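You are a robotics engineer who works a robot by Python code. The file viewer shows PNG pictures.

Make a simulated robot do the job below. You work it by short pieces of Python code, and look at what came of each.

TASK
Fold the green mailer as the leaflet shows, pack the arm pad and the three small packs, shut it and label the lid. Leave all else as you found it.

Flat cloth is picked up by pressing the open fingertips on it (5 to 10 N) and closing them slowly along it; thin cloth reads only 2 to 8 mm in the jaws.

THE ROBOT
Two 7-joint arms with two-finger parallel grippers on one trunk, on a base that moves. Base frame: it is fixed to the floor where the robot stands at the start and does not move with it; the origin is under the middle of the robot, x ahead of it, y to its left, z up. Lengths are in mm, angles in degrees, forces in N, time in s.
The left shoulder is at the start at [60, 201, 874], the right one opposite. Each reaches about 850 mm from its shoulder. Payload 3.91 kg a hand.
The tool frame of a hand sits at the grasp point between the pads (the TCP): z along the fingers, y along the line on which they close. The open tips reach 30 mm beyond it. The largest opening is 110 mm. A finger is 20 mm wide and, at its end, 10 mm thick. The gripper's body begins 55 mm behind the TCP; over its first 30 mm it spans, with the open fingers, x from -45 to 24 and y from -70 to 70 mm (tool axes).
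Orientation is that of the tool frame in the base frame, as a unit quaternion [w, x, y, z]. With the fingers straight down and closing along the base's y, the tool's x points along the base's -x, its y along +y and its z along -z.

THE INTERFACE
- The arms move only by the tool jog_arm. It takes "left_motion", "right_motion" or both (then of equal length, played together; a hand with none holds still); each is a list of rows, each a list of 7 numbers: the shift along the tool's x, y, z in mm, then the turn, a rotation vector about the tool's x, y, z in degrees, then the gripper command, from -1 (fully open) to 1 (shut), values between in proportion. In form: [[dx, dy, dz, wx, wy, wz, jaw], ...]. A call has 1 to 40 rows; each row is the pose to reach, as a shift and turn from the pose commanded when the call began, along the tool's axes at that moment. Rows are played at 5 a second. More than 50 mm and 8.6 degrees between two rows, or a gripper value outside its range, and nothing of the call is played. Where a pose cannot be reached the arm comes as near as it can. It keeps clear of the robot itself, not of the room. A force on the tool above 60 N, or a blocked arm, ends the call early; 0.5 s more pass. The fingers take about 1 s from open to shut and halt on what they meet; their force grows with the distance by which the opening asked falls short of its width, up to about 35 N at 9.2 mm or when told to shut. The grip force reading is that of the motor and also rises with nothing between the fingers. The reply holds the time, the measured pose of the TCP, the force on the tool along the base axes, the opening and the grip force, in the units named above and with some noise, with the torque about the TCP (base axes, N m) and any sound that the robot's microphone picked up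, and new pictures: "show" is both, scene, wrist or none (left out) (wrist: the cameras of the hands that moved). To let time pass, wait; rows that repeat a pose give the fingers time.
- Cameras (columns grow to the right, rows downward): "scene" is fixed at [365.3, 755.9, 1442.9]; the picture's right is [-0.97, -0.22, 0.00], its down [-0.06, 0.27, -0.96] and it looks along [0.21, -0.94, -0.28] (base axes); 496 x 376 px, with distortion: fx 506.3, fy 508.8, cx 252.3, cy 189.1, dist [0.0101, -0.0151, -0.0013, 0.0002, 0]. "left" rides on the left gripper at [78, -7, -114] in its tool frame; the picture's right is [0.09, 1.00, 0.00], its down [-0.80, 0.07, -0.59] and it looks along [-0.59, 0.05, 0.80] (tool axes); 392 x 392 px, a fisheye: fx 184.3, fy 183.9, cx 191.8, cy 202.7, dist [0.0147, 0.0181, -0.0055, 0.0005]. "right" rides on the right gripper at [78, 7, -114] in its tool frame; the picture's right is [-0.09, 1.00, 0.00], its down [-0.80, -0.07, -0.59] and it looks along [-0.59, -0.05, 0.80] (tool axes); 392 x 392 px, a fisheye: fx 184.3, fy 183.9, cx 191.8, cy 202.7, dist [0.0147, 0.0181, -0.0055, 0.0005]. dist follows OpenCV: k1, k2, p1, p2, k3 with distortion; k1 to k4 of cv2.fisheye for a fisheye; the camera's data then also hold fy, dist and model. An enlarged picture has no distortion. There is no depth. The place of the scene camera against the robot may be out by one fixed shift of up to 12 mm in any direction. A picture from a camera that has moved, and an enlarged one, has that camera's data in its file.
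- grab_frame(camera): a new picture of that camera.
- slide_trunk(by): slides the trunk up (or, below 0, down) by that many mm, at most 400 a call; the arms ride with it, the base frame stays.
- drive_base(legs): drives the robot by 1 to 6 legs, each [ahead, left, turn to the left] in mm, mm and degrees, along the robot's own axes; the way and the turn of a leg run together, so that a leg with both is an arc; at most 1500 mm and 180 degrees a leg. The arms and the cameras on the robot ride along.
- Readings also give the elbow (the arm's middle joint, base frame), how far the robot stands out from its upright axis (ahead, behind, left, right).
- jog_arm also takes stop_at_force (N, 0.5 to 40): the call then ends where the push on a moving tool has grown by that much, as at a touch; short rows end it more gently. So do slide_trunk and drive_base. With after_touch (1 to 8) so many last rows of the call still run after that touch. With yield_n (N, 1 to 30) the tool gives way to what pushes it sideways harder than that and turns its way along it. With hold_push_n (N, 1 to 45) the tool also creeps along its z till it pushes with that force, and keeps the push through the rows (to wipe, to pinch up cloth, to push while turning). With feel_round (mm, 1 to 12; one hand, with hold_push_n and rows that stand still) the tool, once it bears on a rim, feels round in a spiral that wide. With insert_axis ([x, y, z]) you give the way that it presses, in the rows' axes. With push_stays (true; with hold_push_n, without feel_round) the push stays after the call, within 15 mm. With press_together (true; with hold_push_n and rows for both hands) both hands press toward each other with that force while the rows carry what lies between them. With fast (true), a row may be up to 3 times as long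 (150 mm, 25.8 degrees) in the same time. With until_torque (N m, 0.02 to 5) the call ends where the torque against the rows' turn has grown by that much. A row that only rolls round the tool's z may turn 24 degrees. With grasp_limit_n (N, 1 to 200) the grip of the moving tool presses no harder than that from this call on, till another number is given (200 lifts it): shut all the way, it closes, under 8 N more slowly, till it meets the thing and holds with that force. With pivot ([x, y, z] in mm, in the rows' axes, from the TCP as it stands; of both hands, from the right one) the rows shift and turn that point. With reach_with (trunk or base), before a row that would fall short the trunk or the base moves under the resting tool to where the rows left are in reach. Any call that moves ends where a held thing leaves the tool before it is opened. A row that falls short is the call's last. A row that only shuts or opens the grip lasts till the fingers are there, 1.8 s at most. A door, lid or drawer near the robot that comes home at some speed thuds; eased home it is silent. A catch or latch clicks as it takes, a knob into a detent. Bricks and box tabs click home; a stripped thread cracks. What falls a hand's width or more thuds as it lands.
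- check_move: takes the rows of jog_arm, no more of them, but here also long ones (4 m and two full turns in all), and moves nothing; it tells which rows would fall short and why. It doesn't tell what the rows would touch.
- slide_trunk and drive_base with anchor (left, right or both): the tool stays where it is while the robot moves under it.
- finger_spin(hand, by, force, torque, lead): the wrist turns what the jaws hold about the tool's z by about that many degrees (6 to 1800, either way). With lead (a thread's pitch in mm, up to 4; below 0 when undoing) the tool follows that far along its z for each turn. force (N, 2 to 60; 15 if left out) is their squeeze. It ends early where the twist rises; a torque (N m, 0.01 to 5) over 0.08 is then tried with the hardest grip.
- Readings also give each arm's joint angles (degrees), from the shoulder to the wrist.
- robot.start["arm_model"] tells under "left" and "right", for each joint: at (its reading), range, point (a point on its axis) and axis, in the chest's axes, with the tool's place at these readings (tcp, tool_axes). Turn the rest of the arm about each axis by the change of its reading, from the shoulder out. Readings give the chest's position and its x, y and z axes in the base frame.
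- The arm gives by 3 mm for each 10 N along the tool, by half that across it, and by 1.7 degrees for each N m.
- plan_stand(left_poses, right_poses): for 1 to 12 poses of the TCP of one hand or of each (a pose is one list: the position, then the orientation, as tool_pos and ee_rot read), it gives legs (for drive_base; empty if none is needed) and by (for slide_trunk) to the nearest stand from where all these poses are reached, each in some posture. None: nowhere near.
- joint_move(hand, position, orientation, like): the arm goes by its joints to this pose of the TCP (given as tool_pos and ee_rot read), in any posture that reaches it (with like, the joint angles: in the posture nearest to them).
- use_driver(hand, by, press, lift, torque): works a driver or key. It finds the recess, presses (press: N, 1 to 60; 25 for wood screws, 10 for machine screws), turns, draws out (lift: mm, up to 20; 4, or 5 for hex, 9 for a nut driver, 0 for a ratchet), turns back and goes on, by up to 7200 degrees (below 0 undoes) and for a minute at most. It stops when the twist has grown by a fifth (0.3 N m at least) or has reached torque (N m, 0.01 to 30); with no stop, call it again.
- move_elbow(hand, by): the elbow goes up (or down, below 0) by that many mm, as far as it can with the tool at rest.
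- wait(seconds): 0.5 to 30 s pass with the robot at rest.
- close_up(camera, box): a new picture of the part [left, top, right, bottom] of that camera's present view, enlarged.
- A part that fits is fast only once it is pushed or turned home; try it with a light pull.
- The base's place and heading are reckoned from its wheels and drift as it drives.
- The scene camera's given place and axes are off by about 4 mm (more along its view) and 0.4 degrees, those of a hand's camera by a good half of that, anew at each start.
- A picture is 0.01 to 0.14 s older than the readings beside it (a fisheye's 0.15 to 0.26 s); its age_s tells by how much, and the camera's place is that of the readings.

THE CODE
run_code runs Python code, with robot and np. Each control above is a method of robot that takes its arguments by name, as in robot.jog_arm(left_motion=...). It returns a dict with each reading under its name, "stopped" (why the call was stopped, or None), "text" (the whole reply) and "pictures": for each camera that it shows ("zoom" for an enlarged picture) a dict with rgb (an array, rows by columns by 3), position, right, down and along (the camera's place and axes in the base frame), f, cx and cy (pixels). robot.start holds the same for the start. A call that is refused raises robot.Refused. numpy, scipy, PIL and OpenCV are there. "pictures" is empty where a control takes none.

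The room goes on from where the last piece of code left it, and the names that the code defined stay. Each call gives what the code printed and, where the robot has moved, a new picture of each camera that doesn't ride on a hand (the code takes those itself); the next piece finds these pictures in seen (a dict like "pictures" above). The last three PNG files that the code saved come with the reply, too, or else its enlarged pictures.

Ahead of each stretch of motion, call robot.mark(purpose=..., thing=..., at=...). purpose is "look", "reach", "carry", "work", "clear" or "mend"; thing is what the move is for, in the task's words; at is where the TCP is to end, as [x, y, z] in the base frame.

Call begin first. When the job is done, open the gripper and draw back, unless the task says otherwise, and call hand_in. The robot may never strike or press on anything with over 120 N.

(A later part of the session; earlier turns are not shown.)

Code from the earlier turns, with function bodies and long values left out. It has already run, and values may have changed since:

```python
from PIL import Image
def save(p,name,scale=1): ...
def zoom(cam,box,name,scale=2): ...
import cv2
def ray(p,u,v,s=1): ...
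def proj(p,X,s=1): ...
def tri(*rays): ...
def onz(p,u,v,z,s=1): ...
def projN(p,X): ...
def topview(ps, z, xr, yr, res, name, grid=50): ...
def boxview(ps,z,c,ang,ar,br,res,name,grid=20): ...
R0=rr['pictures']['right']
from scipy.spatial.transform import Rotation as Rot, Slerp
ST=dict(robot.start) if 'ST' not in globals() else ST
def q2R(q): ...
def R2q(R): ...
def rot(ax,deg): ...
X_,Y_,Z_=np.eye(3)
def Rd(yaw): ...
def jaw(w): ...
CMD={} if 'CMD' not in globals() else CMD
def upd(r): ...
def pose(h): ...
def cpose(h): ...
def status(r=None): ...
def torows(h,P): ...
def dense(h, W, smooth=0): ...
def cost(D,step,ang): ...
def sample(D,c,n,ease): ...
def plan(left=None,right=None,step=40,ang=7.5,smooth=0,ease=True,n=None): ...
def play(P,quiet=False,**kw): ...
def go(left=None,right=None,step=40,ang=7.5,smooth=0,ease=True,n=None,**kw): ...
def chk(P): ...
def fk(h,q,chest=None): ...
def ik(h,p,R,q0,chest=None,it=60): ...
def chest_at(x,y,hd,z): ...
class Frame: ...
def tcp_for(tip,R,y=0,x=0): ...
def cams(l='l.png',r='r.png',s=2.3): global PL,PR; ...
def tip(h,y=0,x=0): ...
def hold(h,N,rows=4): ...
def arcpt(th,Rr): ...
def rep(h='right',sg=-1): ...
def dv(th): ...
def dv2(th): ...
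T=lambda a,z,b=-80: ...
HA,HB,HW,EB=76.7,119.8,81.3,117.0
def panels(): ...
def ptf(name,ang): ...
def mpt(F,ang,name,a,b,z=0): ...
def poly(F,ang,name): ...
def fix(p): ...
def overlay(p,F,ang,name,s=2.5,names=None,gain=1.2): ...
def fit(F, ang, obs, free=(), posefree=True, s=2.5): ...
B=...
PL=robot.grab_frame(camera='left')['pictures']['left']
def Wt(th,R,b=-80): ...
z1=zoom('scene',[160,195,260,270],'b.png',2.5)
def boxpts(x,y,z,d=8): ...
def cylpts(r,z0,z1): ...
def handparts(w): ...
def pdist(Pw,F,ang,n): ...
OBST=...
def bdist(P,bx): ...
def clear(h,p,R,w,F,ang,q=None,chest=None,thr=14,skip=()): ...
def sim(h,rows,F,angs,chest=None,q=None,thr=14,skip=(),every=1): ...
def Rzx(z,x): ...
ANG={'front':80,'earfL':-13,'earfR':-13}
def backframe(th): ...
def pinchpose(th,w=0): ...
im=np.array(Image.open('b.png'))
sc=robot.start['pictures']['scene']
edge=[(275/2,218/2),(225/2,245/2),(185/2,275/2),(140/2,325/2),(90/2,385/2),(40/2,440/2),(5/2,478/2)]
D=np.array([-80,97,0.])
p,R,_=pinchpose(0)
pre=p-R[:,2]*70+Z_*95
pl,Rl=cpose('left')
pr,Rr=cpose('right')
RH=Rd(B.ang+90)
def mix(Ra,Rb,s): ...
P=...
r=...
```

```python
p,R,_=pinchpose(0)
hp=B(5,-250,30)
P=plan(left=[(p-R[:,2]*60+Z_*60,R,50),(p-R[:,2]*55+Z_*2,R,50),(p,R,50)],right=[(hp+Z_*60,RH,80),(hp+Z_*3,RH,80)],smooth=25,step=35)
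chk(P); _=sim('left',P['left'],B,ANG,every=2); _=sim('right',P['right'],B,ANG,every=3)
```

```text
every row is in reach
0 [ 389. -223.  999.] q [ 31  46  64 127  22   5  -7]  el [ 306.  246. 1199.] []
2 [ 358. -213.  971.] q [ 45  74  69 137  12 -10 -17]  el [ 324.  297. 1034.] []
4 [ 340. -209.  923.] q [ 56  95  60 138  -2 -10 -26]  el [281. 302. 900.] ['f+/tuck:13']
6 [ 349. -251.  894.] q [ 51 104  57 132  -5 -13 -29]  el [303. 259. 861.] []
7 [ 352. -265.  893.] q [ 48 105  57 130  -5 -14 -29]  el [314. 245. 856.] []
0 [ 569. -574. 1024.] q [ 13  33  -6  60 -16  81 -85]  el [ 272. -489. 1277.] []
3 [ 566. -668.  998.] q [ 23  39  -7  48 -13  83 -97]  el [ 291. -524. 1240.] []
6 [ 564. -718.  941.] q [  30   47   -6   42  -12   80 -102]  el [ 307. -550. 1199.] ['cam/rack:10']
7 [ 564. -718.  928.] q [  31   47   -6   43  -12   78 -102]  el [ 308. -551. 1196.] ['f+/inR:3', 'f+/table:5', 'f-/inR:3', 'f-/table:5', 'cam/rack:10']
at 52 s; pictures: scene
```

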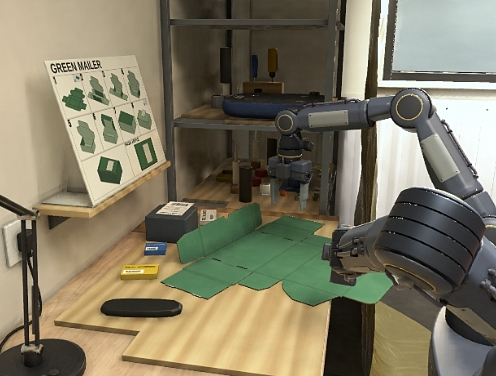

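```python
P=plan(left=[(p-R[:,2]*70+Z_*60,R,50),(p-R[:,2]*65,R,50),(p,R,50)],right=[(hp+Z_*60,RH,80),(hp+Z_*1,RH,80)],smooth=25,step=35)
r=play(P)
if not r['stopped']:
    robot.mark(purpose='work',thing='hold the mailer down',at=[float(x) for x in hp])
    r=hold('right',18)
cams(None,None); overlay(PL,B,ANG,'a.png'); overlay(PR,B,ANG,'b.png')
```

```text
t 54.5 stopped: None []
l [ 353.7 -265.   892.8] z [0.204, -0.979, 0.001] F [-0.4, -0.9, 0.6] T [-0.01, -0.02, 0.0] w 50.3 0.1 q [48.0, 105.0, 57.0, 130.0, -6.0, -14.0, -28.0] el [312.0, 245.0, 859.0]
r [ 562.7 -719.8  924.6] z [0.001, 0.003, -1.0] F [0.3, 0.3, 1.2] T [-0.03, 0.02, -0.04] w 79.4 0.1 q [31.0, 47.0, -6.0, 44.0, -12.0, 78.0, -102.0] el [306.0, -552.0, 1197.0]
t 55.4 stopped: None ['left_mean force: [-0.11, 0.11, 0.16]', 'right_mean force: [0.51, -0.54, 12.49]']
l [ 352.3 -264.2  895. ] z [0.204, -0.979, 0.001] F [0.0, 0.7, -0.3] T [-0.02, 0.0, 0.04] w 50.3 0.1 q [48.0, 105.0, 57.0, 130.0, -6.0, -14.0, -28.0] el [312.0, 245.0, 859.0]
r [ 562.5 -719.7  924.4] z [0.002, 0.001, -1.0] F [-0.2, -0.2, 18.6] T [0.15, 0.33, 0.02] w 79.3 0.2 q [31.0, 47.0, -6.0, 43.0, -12.0, 78.0, -102.0] el [305.0, -552.0, 1196.0]
at 55 s; pictures: scene, a.png, b.png
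```

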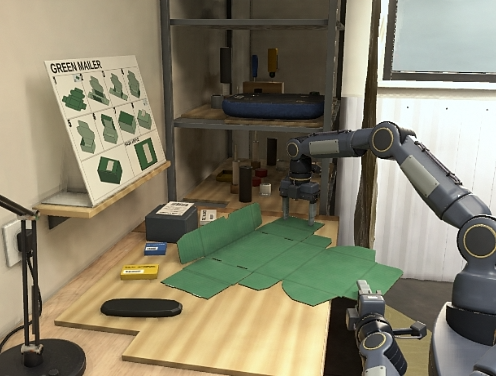

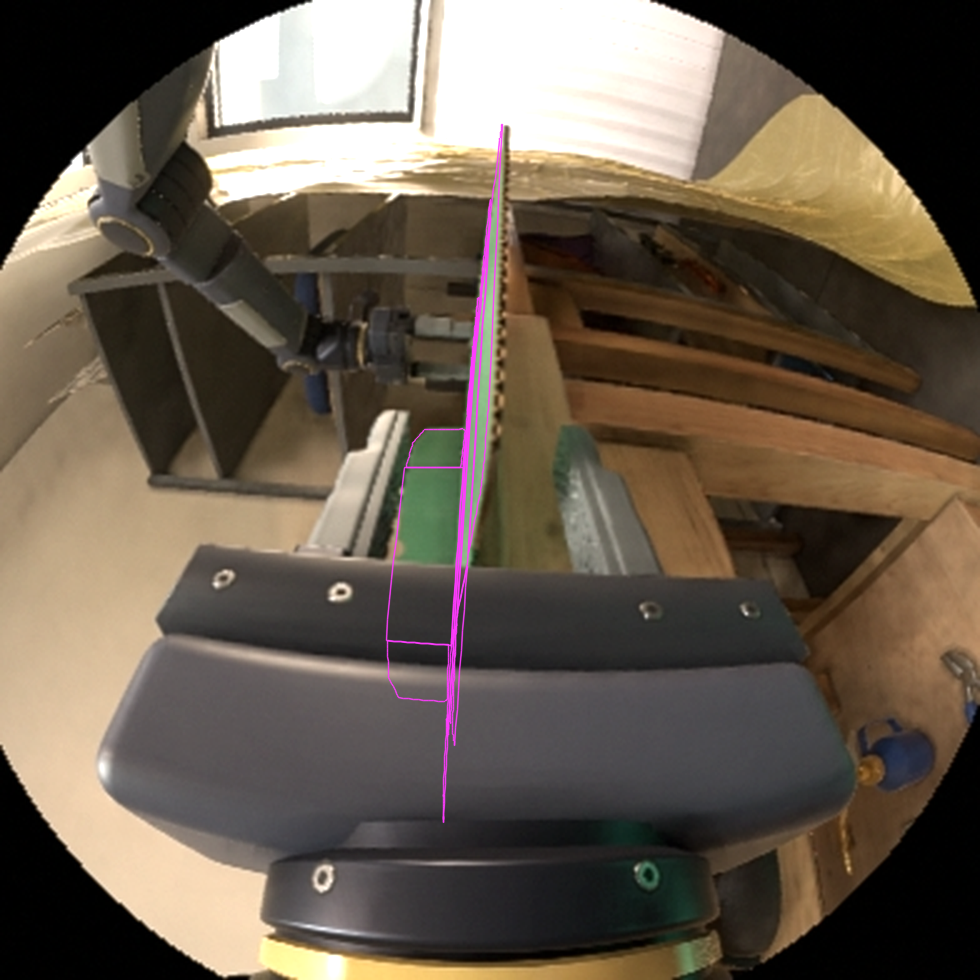

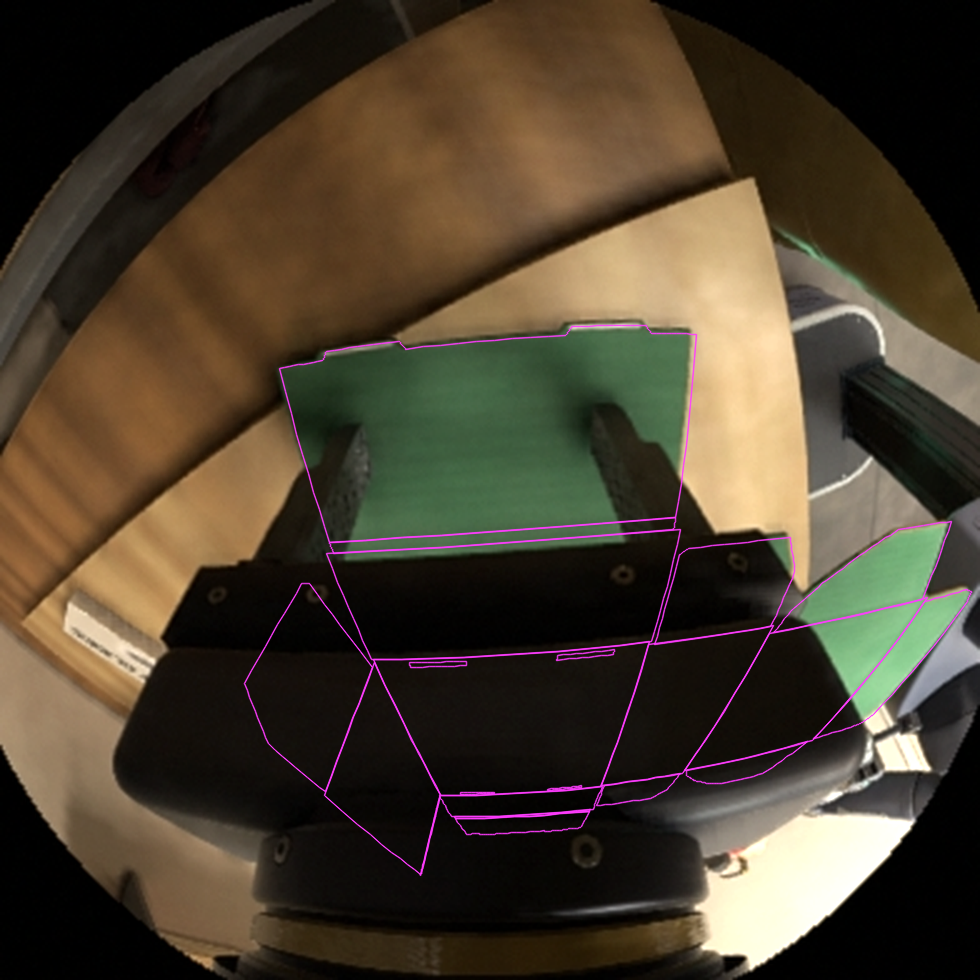

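```python
robot.mark(purpose='work',thing='raise the back wall',at=[float(x) for x in pinchpose(75)[0]])
r=play({'left':[pinchpose(0)]},quiet=True)
r=play({'left':[pinchpose(t) for t in (2,6,11,17,23,29,35,39)]})
zs=zoom('scene',[150,150,410,330],'b.png',2.5); overlay(zs,B,dict(ANG,back=39),'b.png')
```

```text
t 58.4 stopped: None []
l [ 407.4 -288.4 1069.1] z [0.075, -0.935, -0.347] F [-1.7, -0.1, -1.7] T [0.1, 0.14, -0.52] w 1.8 35.0 q [8.0, 35.0, 49.0, 115.0, 57.0, 16.0, 14.0] el [288.0, 167.0, 1272.0]
r [ 562.7 -719.9  924.4] z [0.002, 0.001, -1.0] F [0.8, 0.2, 18.6] T [0.06, 0.27, -0.1] w 79.3 0.1 q [31.0, 47.0, -6.0, 43.0, -12.0, 78.0, -102.0] el [307.0, -555.0, 1197.0]
at 58 s; pictures: scene, b.png
```

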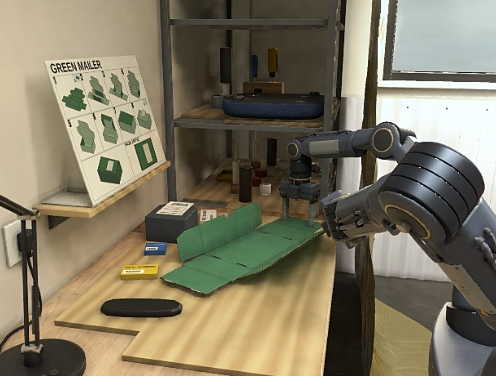

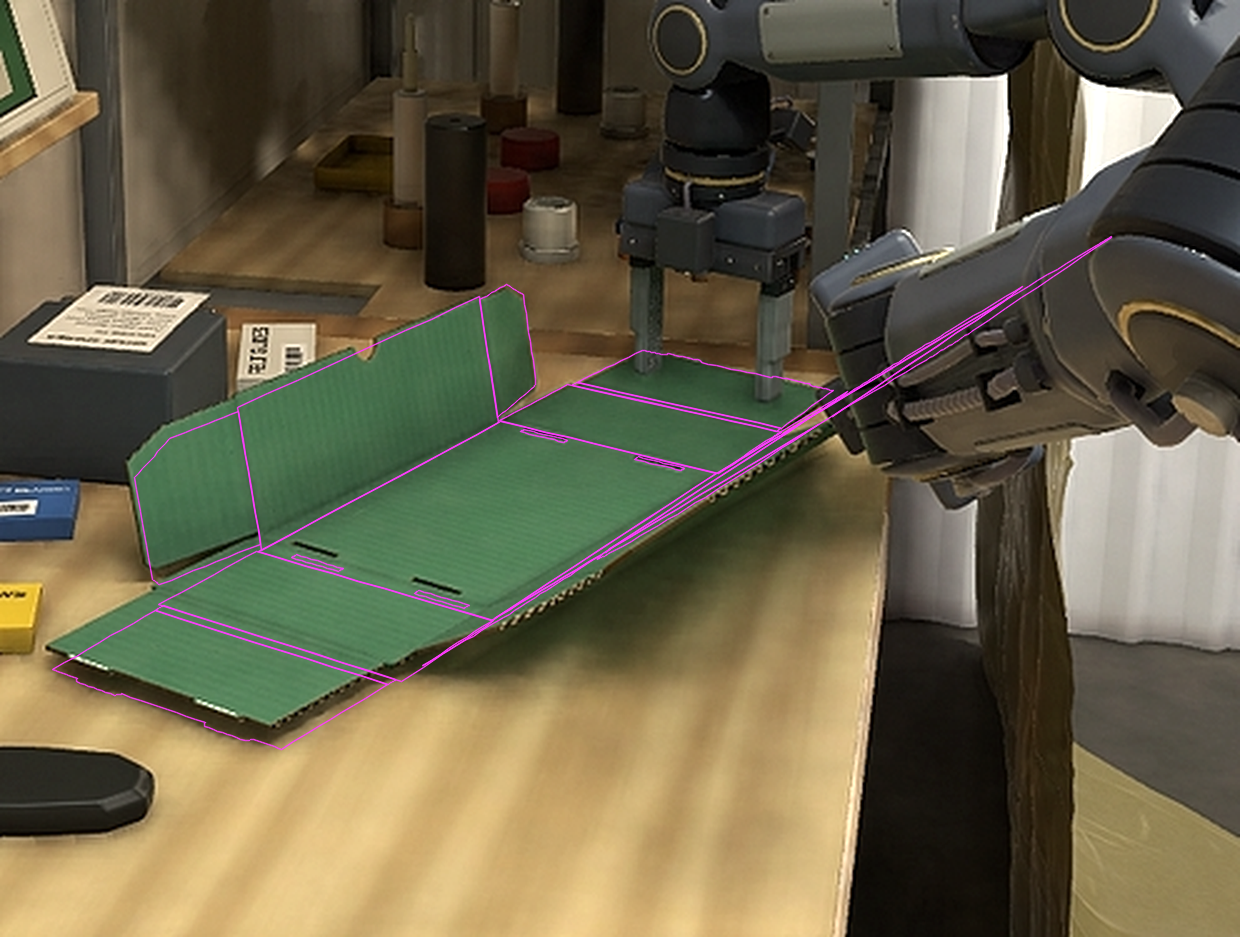

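```python
def pinchpose(th,w=0,dr=0):
    o,u,n=backframe(th); R=Rzx(-0.84*B.b-0.54*u,u); return (o+(278+dr)*u+98*B.b,R,w)
P={'left':[pinchpose(t,0,-1.5) for t in (43,49,55,61,67,72,75)]}
c=chk(P)
if 'every row' in c['text']: r=play(P)
zs=zoom('scene',[150,110,410,330],'b.png',2.5); overlay(zs,B,dict(ANG,back=75),'b.png'); cams(None,None); overlay(PL,B,dict(ANG,back=75),'a.png')
```

```text
every row is in reach
t 60.4 stopped: None []
l [ 544.9 -337.  1162.8] z [-0.182, -0.838, -0.514] F [-1.2, 1.8, 3.3] T [-0.36, 0.2, -0.27] w 1.8 34.8 q [-25.0, 50.0, 12.0, 52.0, 30.0, 70.0, 87.0] el [328.0, 18.0, 1263.0]
r [ 562.9 -719.9  924.4] z [0.002, 0.001, -1.0] F [0.2, 0.0, 18.3] T [0.12, 0.22, -0.25] w 79.3 0.1 q [31.0, 47.0, -6.0, 43.0, -12.0, 78.0, -102.0] el [307.0, -555.0, 1197.0]
at 60 s; pictures: scene, b.png, a.png
```

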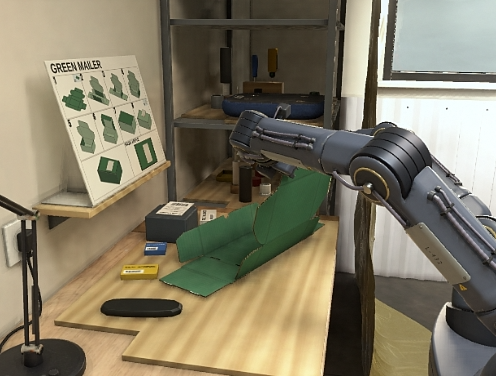

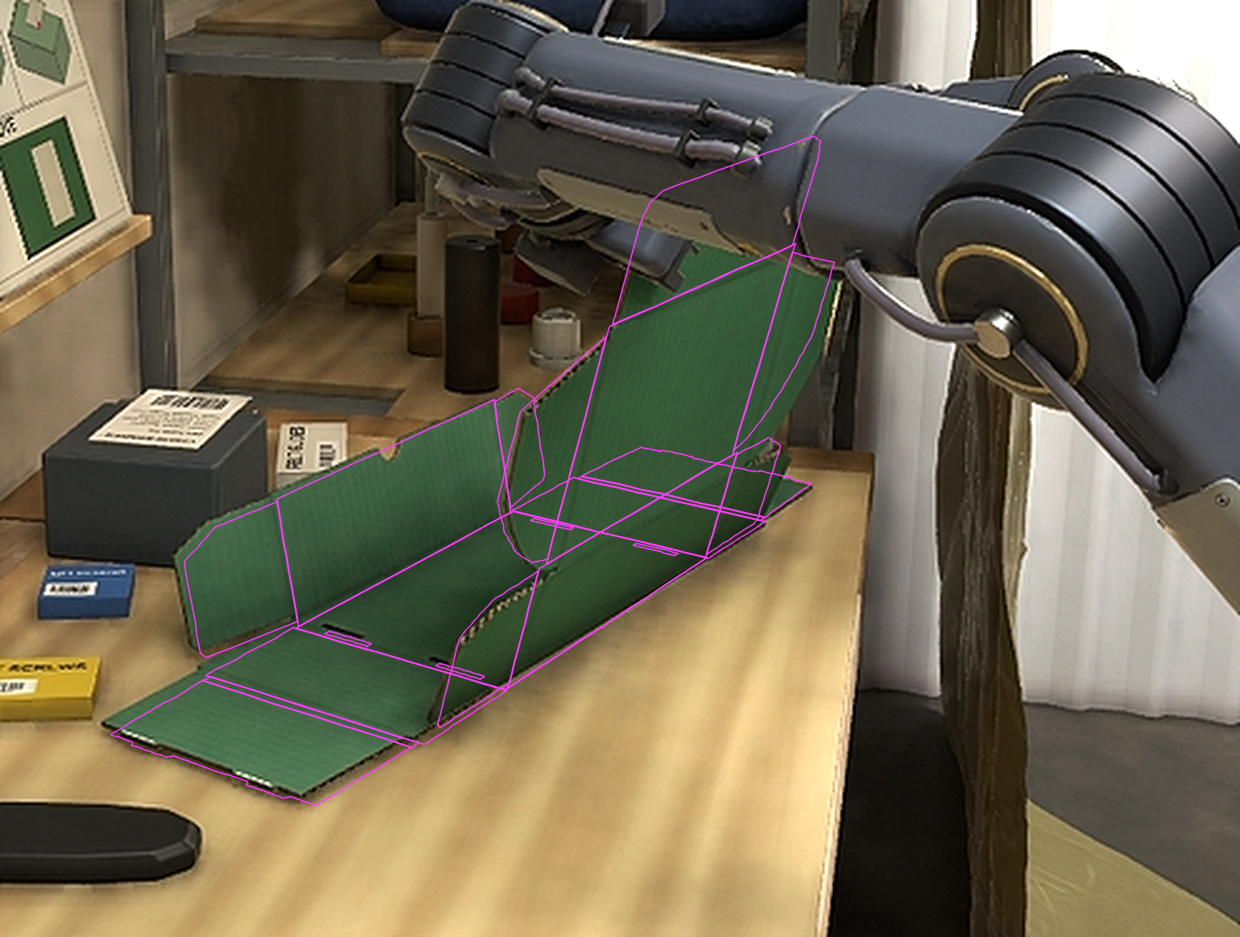

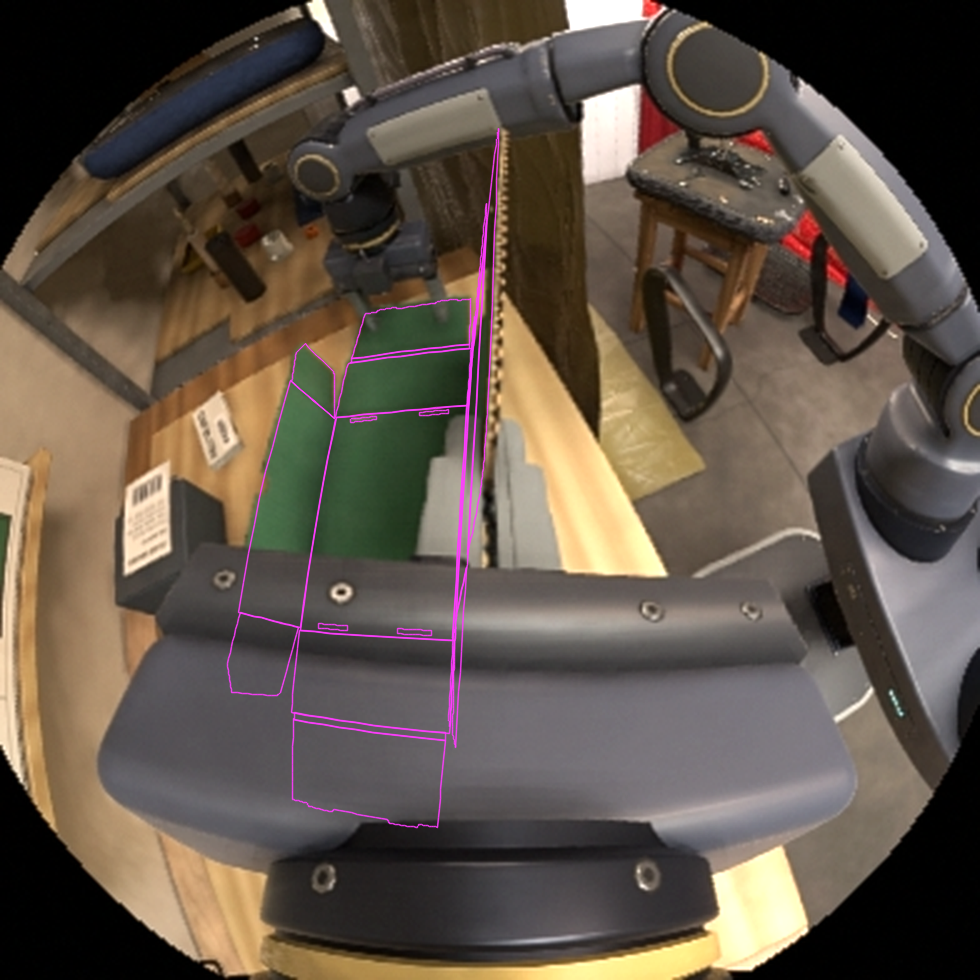

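```python
def pushpose(th,s,w=110,Rr=260,b=75):
    o,u,n=backframe(th)
    z=(1-s)*np.array([-0.54,-0.84,0])+s*np.array([0.22,-0.55,0.80]); z/=np.linalg.norm(z)
    R=Rzx(z[0]*u+z[1]*B.b+z[2]*n,u)
    return (tcp_for(o+Rr*u+b*B.b-n*2,R,y=w/2),R,w)
seq=[(76,0.05,30),(78,0.2,60),(81,0.4,90),(85,0.55,110),(90,0.7,110),(100,0.85,110),(110,0.95,110),(120,1,110),(130,1,110),(140,1,110),(149,1,110)]
rows=[pushpose(*x) for x in seq]; angs=[dict(ANG,back=x[0]) for x in seq]
print('here'); q=sim('left',rows,B,angs,skip=('tuck',))
ch2=chest_at(130,-215,0,1023)
print('near'); q=sim('left',rows,B,angs,ch2,skip=('tuck',))
q=sim('right',[(pose('right')[0],RH,80)]*3,B,[dict(ANG,back=t) for t in (90,120,148)],ch2,skip=('table','inR'))
```

```text
here
0 [ 561. -341. 1164.] q [-25  52  12  48  31  69  89]  el [ 337.   14. 1255.] []
1 [ 582. -343. 1165.] q [-22  52  14  52  36  61  89]  el [ 341.   26. 1253.] []
2 [ 605. -339. 1163.] q [-16  51  20  61  47  46  84]  el [ 345.   53. 1249.] []
3 [ 627. -336. 1159.] q [-12  52  26  66  56  35  76]  el [ 356.   69. 1236.] []
4 [ 642. -338. 1154.] q [-6 55 37 70 68 23 63]  el [ 371.   87. 1213.] []
5 [ 677. -349. 1144.] q [-7 60 39 66 74 13 61]  el [ 385.   71. 1194.] []
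6 [ 713. -361. 1130.] q [-17  62  24  56  70  14  81]  el [ 379.   22. 1203.] []
7 [ 748. -375. 1110.] q [-28  68  -1  39  60  24 116]  el [ 370.  -48. 1193.] []
8 [ 781. -387. 1084.] q [-28  86 -21   3  48  43 154] ERR 8 el [ 392.  -93. 1097.] []
9 [ 810. -398. 1052.] q [-27  90 -25   3  46  44 164] ERR 51 el [ 395.  -97. 1077.] []
10 [ 831. -406. 1020.] q [-26  93 -28   3  46  45 170] ERR 85 el [ 397.  -97. 1059.] []
near
0 [ 561. -341. 1164.] q [-19  31  15  81  36  60  81]  el [ 355.   32. 1314.] []
1 [ 582. -343. 1165.] q [-16  32  17  84  44  53  79]  el [ 360.   40. 1310.] []
2 [ 605. -339. 1163.] q [-9 32 22 91 60 42 70]  el [ 366.   59. 1302.] []
3 [ 627. -336. 1159.] q [-3 34 29 94 75 34 57]  el [ 380.   73. 1289.] []
4 [ 642. -338. 1154.] q [ 1 38 35 98 98 27 37]  el [ 395.   84. 1273.] []
5 [ 677. -349. 1144.] q [ -2  41  34  95 118  23  25]  el [ 411.   66. 1265.] []
6 [ 713. -361. 1130.] q [ -7  45  31  88 124  16  25]  el [ 426.   44. 1258.] []
7 [ 748. -375. 1110.] q [ -3  53  41  79 116   0  31]  el [ 460.   41. 1218.] []
8 [ 781. -387. 1084.] q [  0  67  60  65 116 -22  19]  el [ 501.   31. 1147.] []
9 [ 810. -398. 1052.] q [ -5  75  64  49 122 -36  11]  el [ 514.   -9. 1115.] []
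10 [ 831. -406. 1020.] q [-12  82  66  30 126 -49   4]  el [ 516.  -61. 1093.] []
0 [ 563. -720.  924.] q [ 29  27  -7  81 -15  61 -98]  el [ 324. -588. 1281.] ['cam/rack:8', 'fore/sheet:8']
1 [ 563. -720.  924.] q [ 29  27  -7  81 -15  61 -98]  el [ 324. -588. 1281.] ['cam/rack:8', 'fore/sheet:8']
2 [ 563. -720.  924.] q [ 29  27  -7  81 -15  61 -98]  el [ 324. -588. 1281.] ['cam/rack:8', 'fore/sheet:8']
at 60 s; pictures: none, as the robot has not moved
```

```python
def finer(f,seq,k):
    seq=np.array(seq,float); t=np.arange(len(seq)); tt=np.linspace(0,len(seq)-1,(len(seq)-1)*k+1)
    return [f(*[np.interp(x,t,seq[:,j]) for j in range(seq.shape[1])]) for x in tt]
robot.mark(purpose='work',thing='crease the back wall',at=[float(x) for x in rows[-1][0]])
P=plan(left=finer(pushpose,seq[:4],3)); r=play(P)
r=upd(robot.drive_base(legs=[[105,-52,0]],anchor='both')); CMD.clear(); status(r); print(r['text'][-500:])
print(pushpose(*seq[3])[0])
zs=zoom('scene',[150,110,410,330],'b.png',2.5); overlay(zs,B,dict(ANG,back=85),'b.png'); cams(None,None); overlay(PL,B,dict(ANG,back=85),'a.png'); overlay(PR,B,dict(ANG,back=85),'c.png')
```

```text
t 63.0 stopped: None []
l [ 627.3 -335.2 1160. ] z [0.213, -0.972, -0.1] F [-1.8, 0.1, -0.2] T [0.0, -0.03, -0.06] w 109.9 0.0 q [-12.0, 52.0, 26.0, 66.0, 56.0, 35.0, 76.0] el [354.0, 70.0, 1239.0]
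r [ 563.  -719.9  924.4] z [0.002, 0.001, -1.0] F [0.6, 0.9, 18.0] T [0.12, 0.24, -0.19] w 79.3 0.0 q [31.0, 47.0, -6.0, 43.0, -12.0, 78.0, -102.0] el [306.0, -552.0, 1192.0]
t 66.0 stopped: None []
l [ 627.8 -334.8 1159.7] z [0.213, -0.972, -0.1] F [-0.6, -0.1, 0.2] T [0.0, 0.03, -0.07] w 109.9 0.1 q [3.0, 37.0, 40.0, 96.0, 71.0, 27.0, 58.0] el [406.0, 97.0, 1273.0]
r [ 562.7 -720.1  924.3] z [-0.001, -0.003, -1.0] F [-6.3, 0.5, 19.2] T [0.03, 0.2, -0.16] w 79.3 0.1 q [30.0, 26.0, -7.0, 82.0, -15.0, 61.0, -99.0] el [328.0, -582.0, 1282.0]
-0.001]
right_force: [-6.3, 0.5, 19.2]
right_still pressing with: 18
right_torque: [0.03, 0.2, -0.16]
right_width: 79.3
right_finger_force: 0.1
right_joint angles: [30.3, 26.3, -7.1, 81.6, -14.9, 61.0, -99.2]
right_elbow: [327.8, -581.7, 1282.3]
trunk travel left (down, up): [-466.0, 124.0]
robot x, y, heading: [139.5, -203.0, -0.0]
stands out: [559.0, 287.0, 379.0, 611.0]
chest position: [140.8, -204.2, 1022.8]
chest axes: [[1.0, -0.0015, -0.0003], [0.0015, 1.0, -0.0002], [0.0003, 0.0002, 1.0]]
[ 627.4 -336.2 1159.3]
at 66 s; pictures: scene, b.png, a.png, c.png
```

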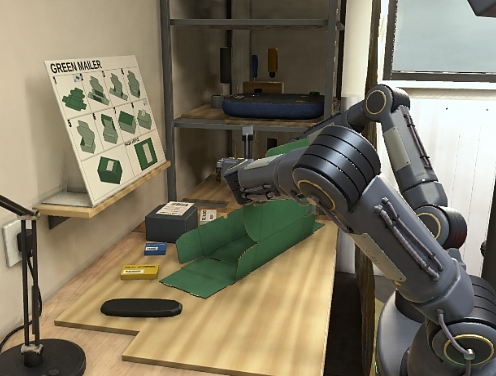

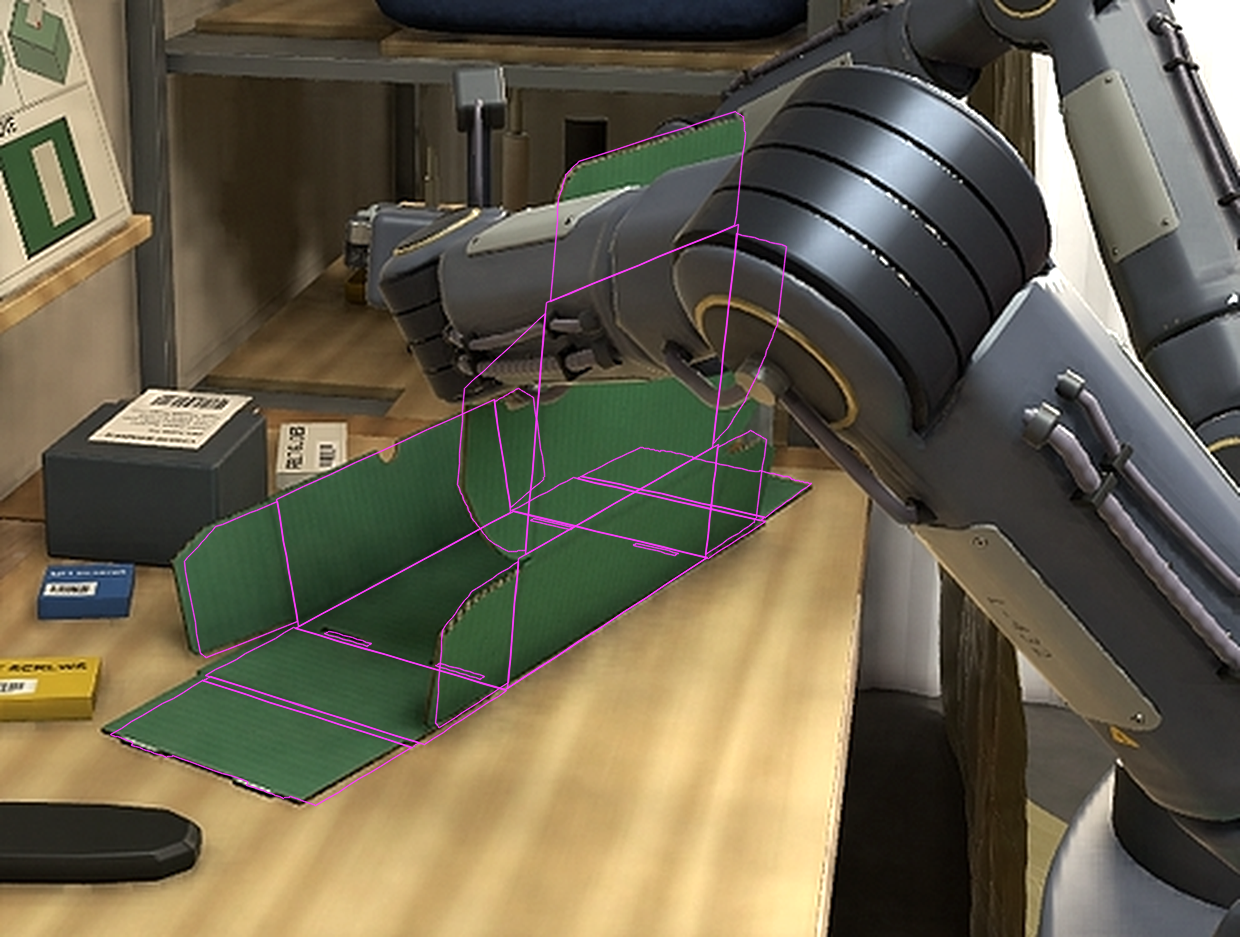

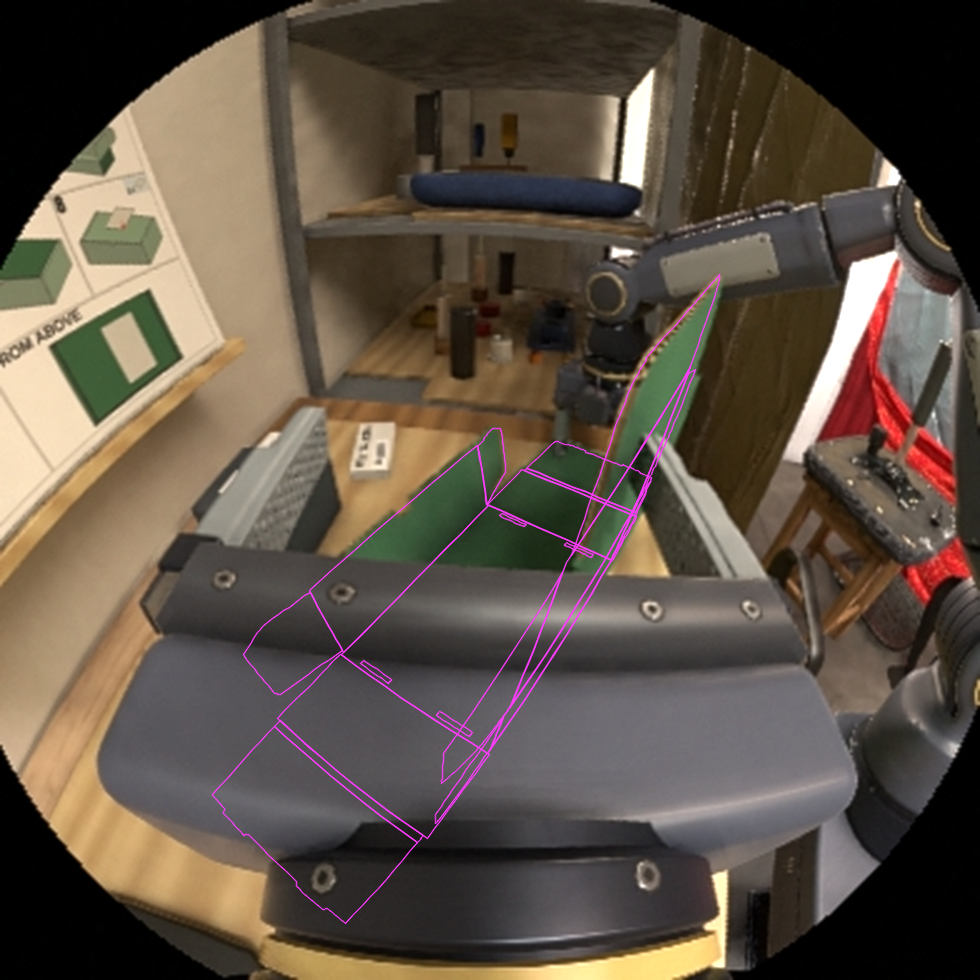

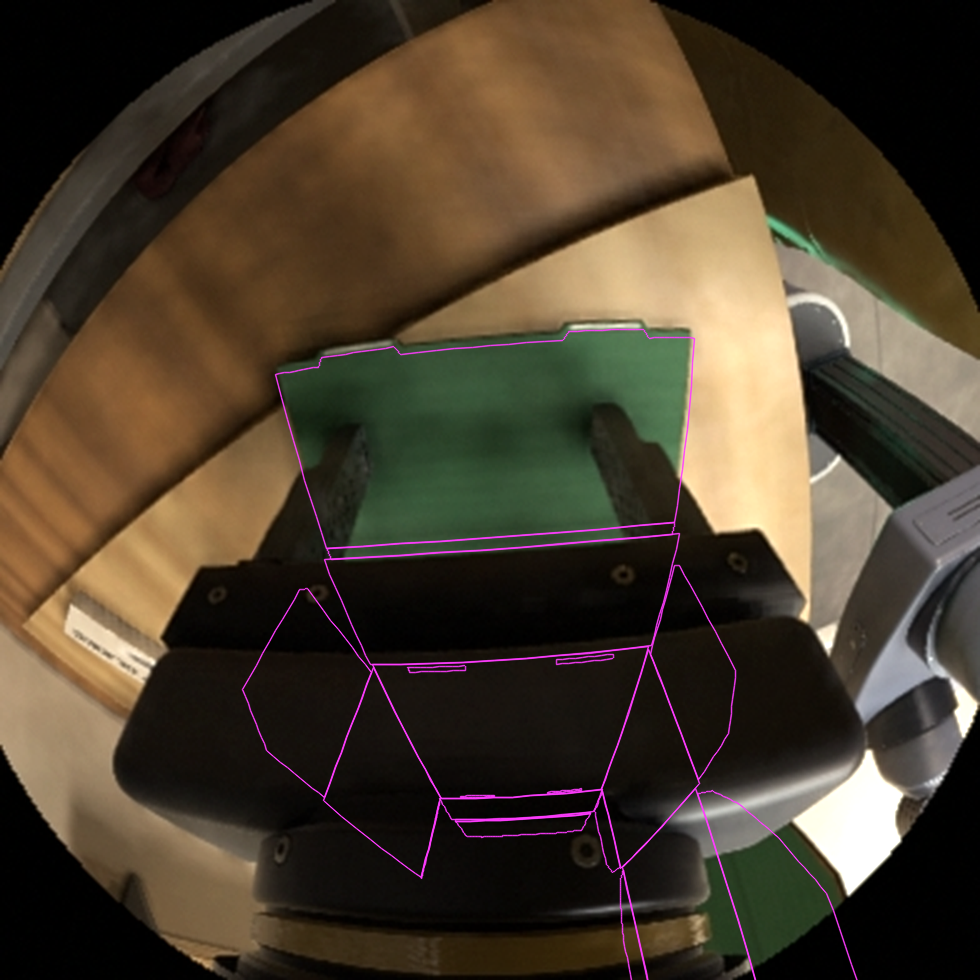

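```python
seq2=[(85,0.55,110),(90,0.7,110),(100,0.85,110),(110,0.95,110),(120,1,110),(130,1,110),(140,1,110),(146,1,110)]
P=plan(left=finer(pushpose,seq2,3)[1:],step=35)
c=chk(P); q=sim('left',P['left'],B,dict(ANG,back=0),every=3,skip=('tuck','lid','back'))
if 'every row' in c['text']:
    r=play(P)
zs=zoom('scene',[150,150,350,310],'b.png',2.5); overlay(zs,B,dict(ANG,back=146),'b.png'); cams(None,None); overlay(PL,B,dict(ANG,back=146),'a.png')
```

```text
every row is in reach
0 [ 633. -337. 1157.] q [ 5 39 44 97 79 23 50]  el [ 411.  107. 1263.] []
3 [ 700. -357. 1136.] q [ -3  45  38  92 133  16  11]  el [ 438.   68. 1252.] []
6 [ 781. -387. 1084.] q [ -6  61  46  67 135 -15  12]  el [ 495.   26. 1186.] []
9 [ 824. -404. 1031.] q [-12  75  51  41 139 -39   5]  el [ 520.  -35. 1128.] []
t 68.4 stopped: None []
l [ 825.2 -402.7 1031.7] z [0.393, -0.745, -0.539] F [0.2, 0.0, 0.8] T [-0.08, 0.06, -0.04] w 109.9 0.1 q [-12.0, 74.0, 51.0, 41.0, 140.0, -39.0, 5.0] el [516.0, -34.0, 1130.0]
r [ 562.9 -720.2  924.4] z [0.0, 0.0, -1.0] F [-4.1, 1.5, 16.9] T [0.05, 0.22, -0.13] w 79.3 0.0 q [30.0, 26.0, -7.0, 82.0, -15.0, 61.0, -99.0] el [328.0, -579.0, 1282.0]
at 68 s; pictures: scene, b.png, a.png
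```

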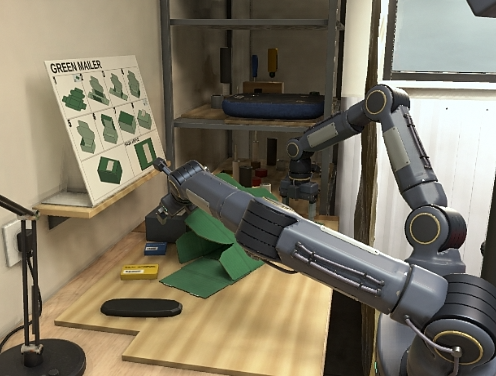

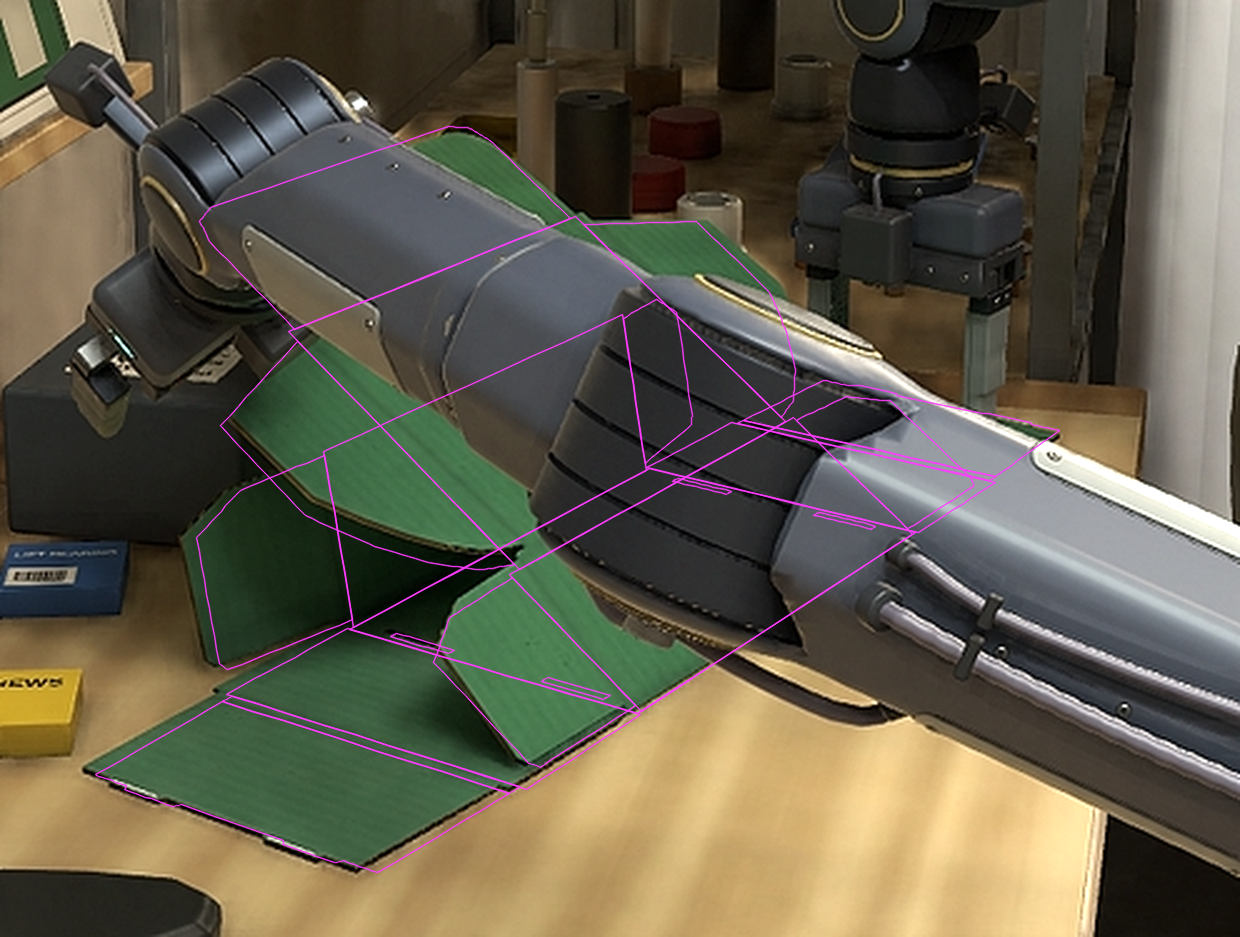

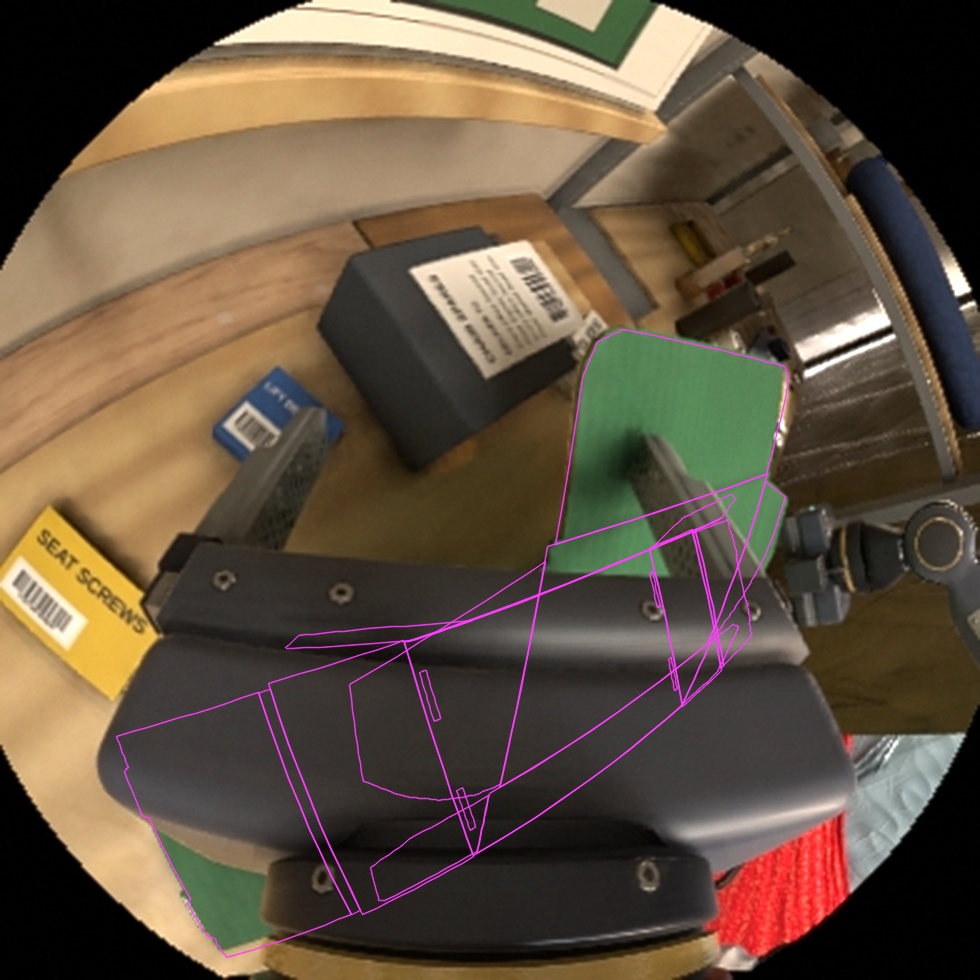

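```python
_,a=fit(B,{'front':150,'earfL':-35},[(z1,806,657,'front',HA+HW,EB),(z1,482,634,'earfL',HA+64,188.5),(z1,308,722,'earfL',HA+7.5,188.5)],free=('front','earfL'),posefree=False)
l0=-HA-HW
B2,a=fit(B,dict(ANG,back=141,lid=7),[(zs,84,770,'inL',71.5,286),(zs,358,866,'inL',-71.5,286),(zs,213,690,'outL',78,200.5),(zs,517,548,'back',l0,110),(zs,455,603,'earbL',-HA-77.5,163),(zs,434,655,'earbL',-HA-64,188.5),(zs,222,425,'flapL',l0-120,184),(zs,697,222,'flapR',l0-120,-184),(zs,1058,431,'inR',-71.5,-286)],free=('back','lid','earbL'))
r=upd(robot.wait(seconds=1)); status(r)
```

```text
fit [ 648.2 -483.   894.6] -20.89 {'front': 147.7, 'earfL': -27.1} res [1.9 1.  0.2]
fit [ 651.1 -483.3  894.6] -21.52 {'back': 137.6, 'lid': 13.5, 'earbL': 1.7} res [0.3 2.1 1.7 3.  2.1 2.6 3.2 0.6 0.1]
t 69.4 stopped: None ['left_mean force: [-0.24, 0.27, 1.26]', 'right_mean force: [-3.53, 1.48, 17.42]']
l [ 825.2 -402.7 1031.9] z [0.396, -0.742, -0.541] F [-0.3, -1.0, 1.1] T [-0.09, 0.01, 0.02] w 109.9 0.1 q [-12.0, 74.0, 50.0, 41.0, 140.0, -39.0, 5.0] el [520.0, -30.0, 1130.0]
r [ 562.9 -720.2  924.4] z [0.0, 0.0, -1.0] F [-2.7, 1.7, 17.3] T [0.08, 0.17, -0.14] w 79.3 0.1 q [30.0, 26.0, -7.0, 82.0, -15.0, 61.0, -99.0] el [328.0, -579.0, 1282.0]
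at 69 s; pictures: scene
```

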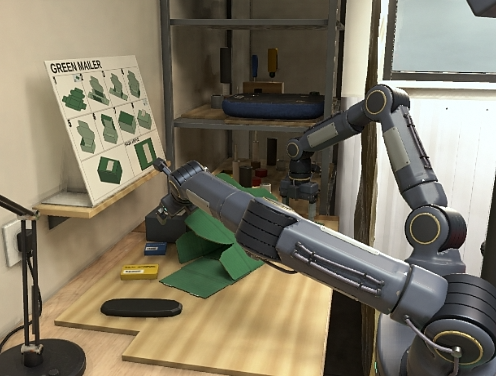

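```python
B=B2
seq3=[(146,1,110),(130,1,110),(110,0.95,110),(100,0.85,110),(90,0.7,110),(80,0.6,110),(70,0.5,110),(60,0.45,110)]
Rpark=rot(X_,-30)@Rd(0)
W=finer(pushpose,seq3,2)[1:]
pl,Rl,_=W[-1]
W+=[(pl+B.b*70+Z_*5,mix(Rl,Rpark,0.25),90),(np.array([540,40,1090.]),Rpark,0)]
P=plan(left=W,step=45); print(len(P['left'])); chk(P)
q=sim('left',P['left'],B,dict(ANG,back=68),every=2)
```

```text
25
every row is in reach
0 [ 816. -401. 1045.] q [-10  72  50  48 139 -34   6]  el [ 517.  -17. 1141.] []
2 [ 777. -386. 1091.] q [ -4  60  47  69 135 -13  11]  el [ 494.   33. 1187.] []
4 [ 723. -365. 1127.] q [ -4  48  39  87 133  10  13]  el [ 453.   59. 1239.] []
6 [ 667. -344. 1149.] q [  9  47  53  97 115  14  15]  el [ 445.  113. 1225.] []
8 [ 613. -327. 1157.] q [ 19  47  64 104  82  13  33]  el [ 435.  152. 1210.] ['f+/tuck:12']
10 [ 556. -309. 1150.] q [ 26  43  68 113  79  17  23]  el [ 409.  177. 1219.] ['f+/tuck:5']
12 [ 538. -276. 1144.] q [ 30  34  64 114  64  29  29]  el [ 366.  183. 1252.] []
14 [ 554. -233. 1146.] q [ 29  27  55 105  45  46  39]  el [ 334.  169. 1281.] []
16 [ 551. -173. 1134.] q [ 34  22  52 102  34  60  36]  el [ 305.  170. 1294.] []
18 [ 548. -114. 1122.] q [38 18 51 98 24 70 29]  el [ 283.  168. 1302.] []
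20 [ 545.  -54. 1109.] q [43 14 50 95 16 78 18]  el [ 263.  163. 1310.] []
22 [ 542.    6. 1097.] q [48 11 48 94  8 81  5]  el [ 244.  155. 1318.] []
24 [ 540.   40. 1090.] q [51  8 47 94  4 81 -4]  el [ 233.  148. 1323.] []
at 69 s; pictures: scene
```

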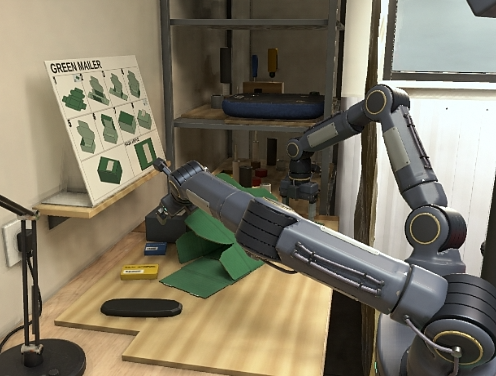

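```python
robot.mark(purpose='clear',thing='lid',at=[540.,40.,1090.])
r=play(P)
zs=zoom('scene',[150,130,370,310],'b.png',2.5); overlay(zs,B,dict(ANG,back=68),'b.png')
```

```text
t 75.4 stopped: None []
l [ 540.5   36.6 1088.2] z [0.002, -0.499, -0.867] F [0.4, -0.3, -0.5] T [0.0, 0.0, 0.0] w 0.0 27.9 q [49.0, 8.0, 45.0, 95.0, 4.0, 80.0, -4.0] el [230.0, 146.0, 1324.0]
r [ 563.8 -721.7  924.8] z [0.001, -0.004, -1.0] F [-2.1, -2.7, 18.0] T [0.05, 0.24, -0.06] w 79.3 0.0 q [30.0, 26.0, -7.0, 82.0, -15.0, 61.0, -99.0] el [331.0, -581.0, 1284.0]
at 75 s; pictures: scene, b.png
```

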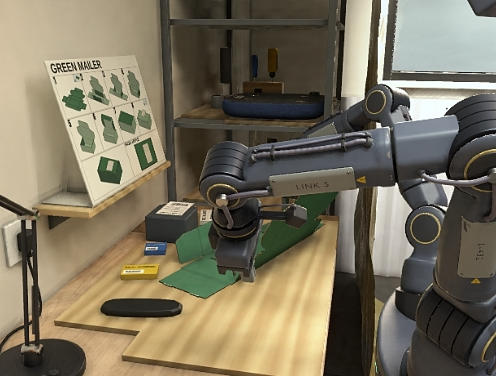

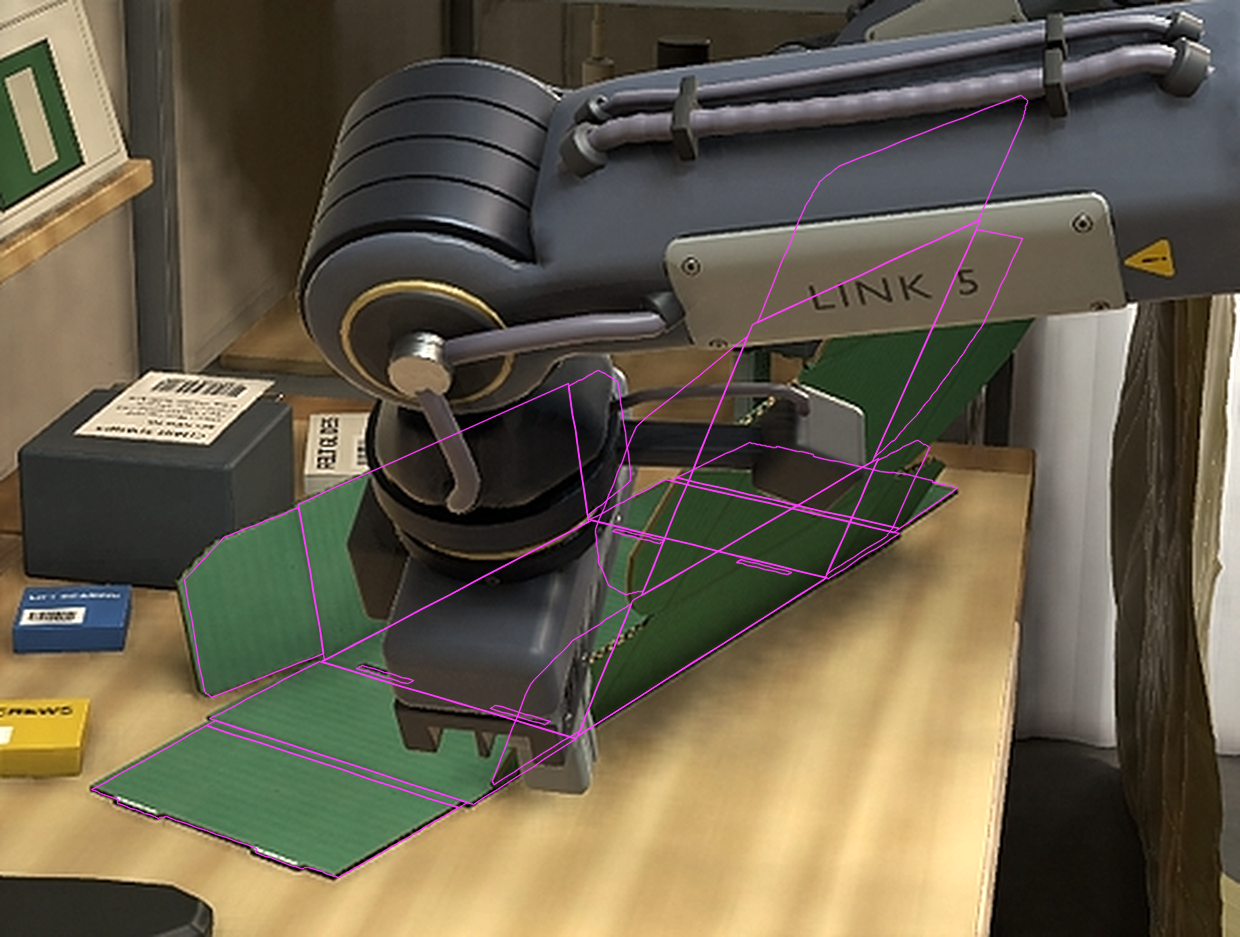

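```python
cams(None,None); zl=zoom('left',[20,40,220,240],'a.png',2.5); overlay(zl,B,dict(ANG,back=58),'a.png'); overlay(zs,B,dict(ANG,back=58),'b.png')
```

```text
at 75 s; pictures: a.png, b.png
```

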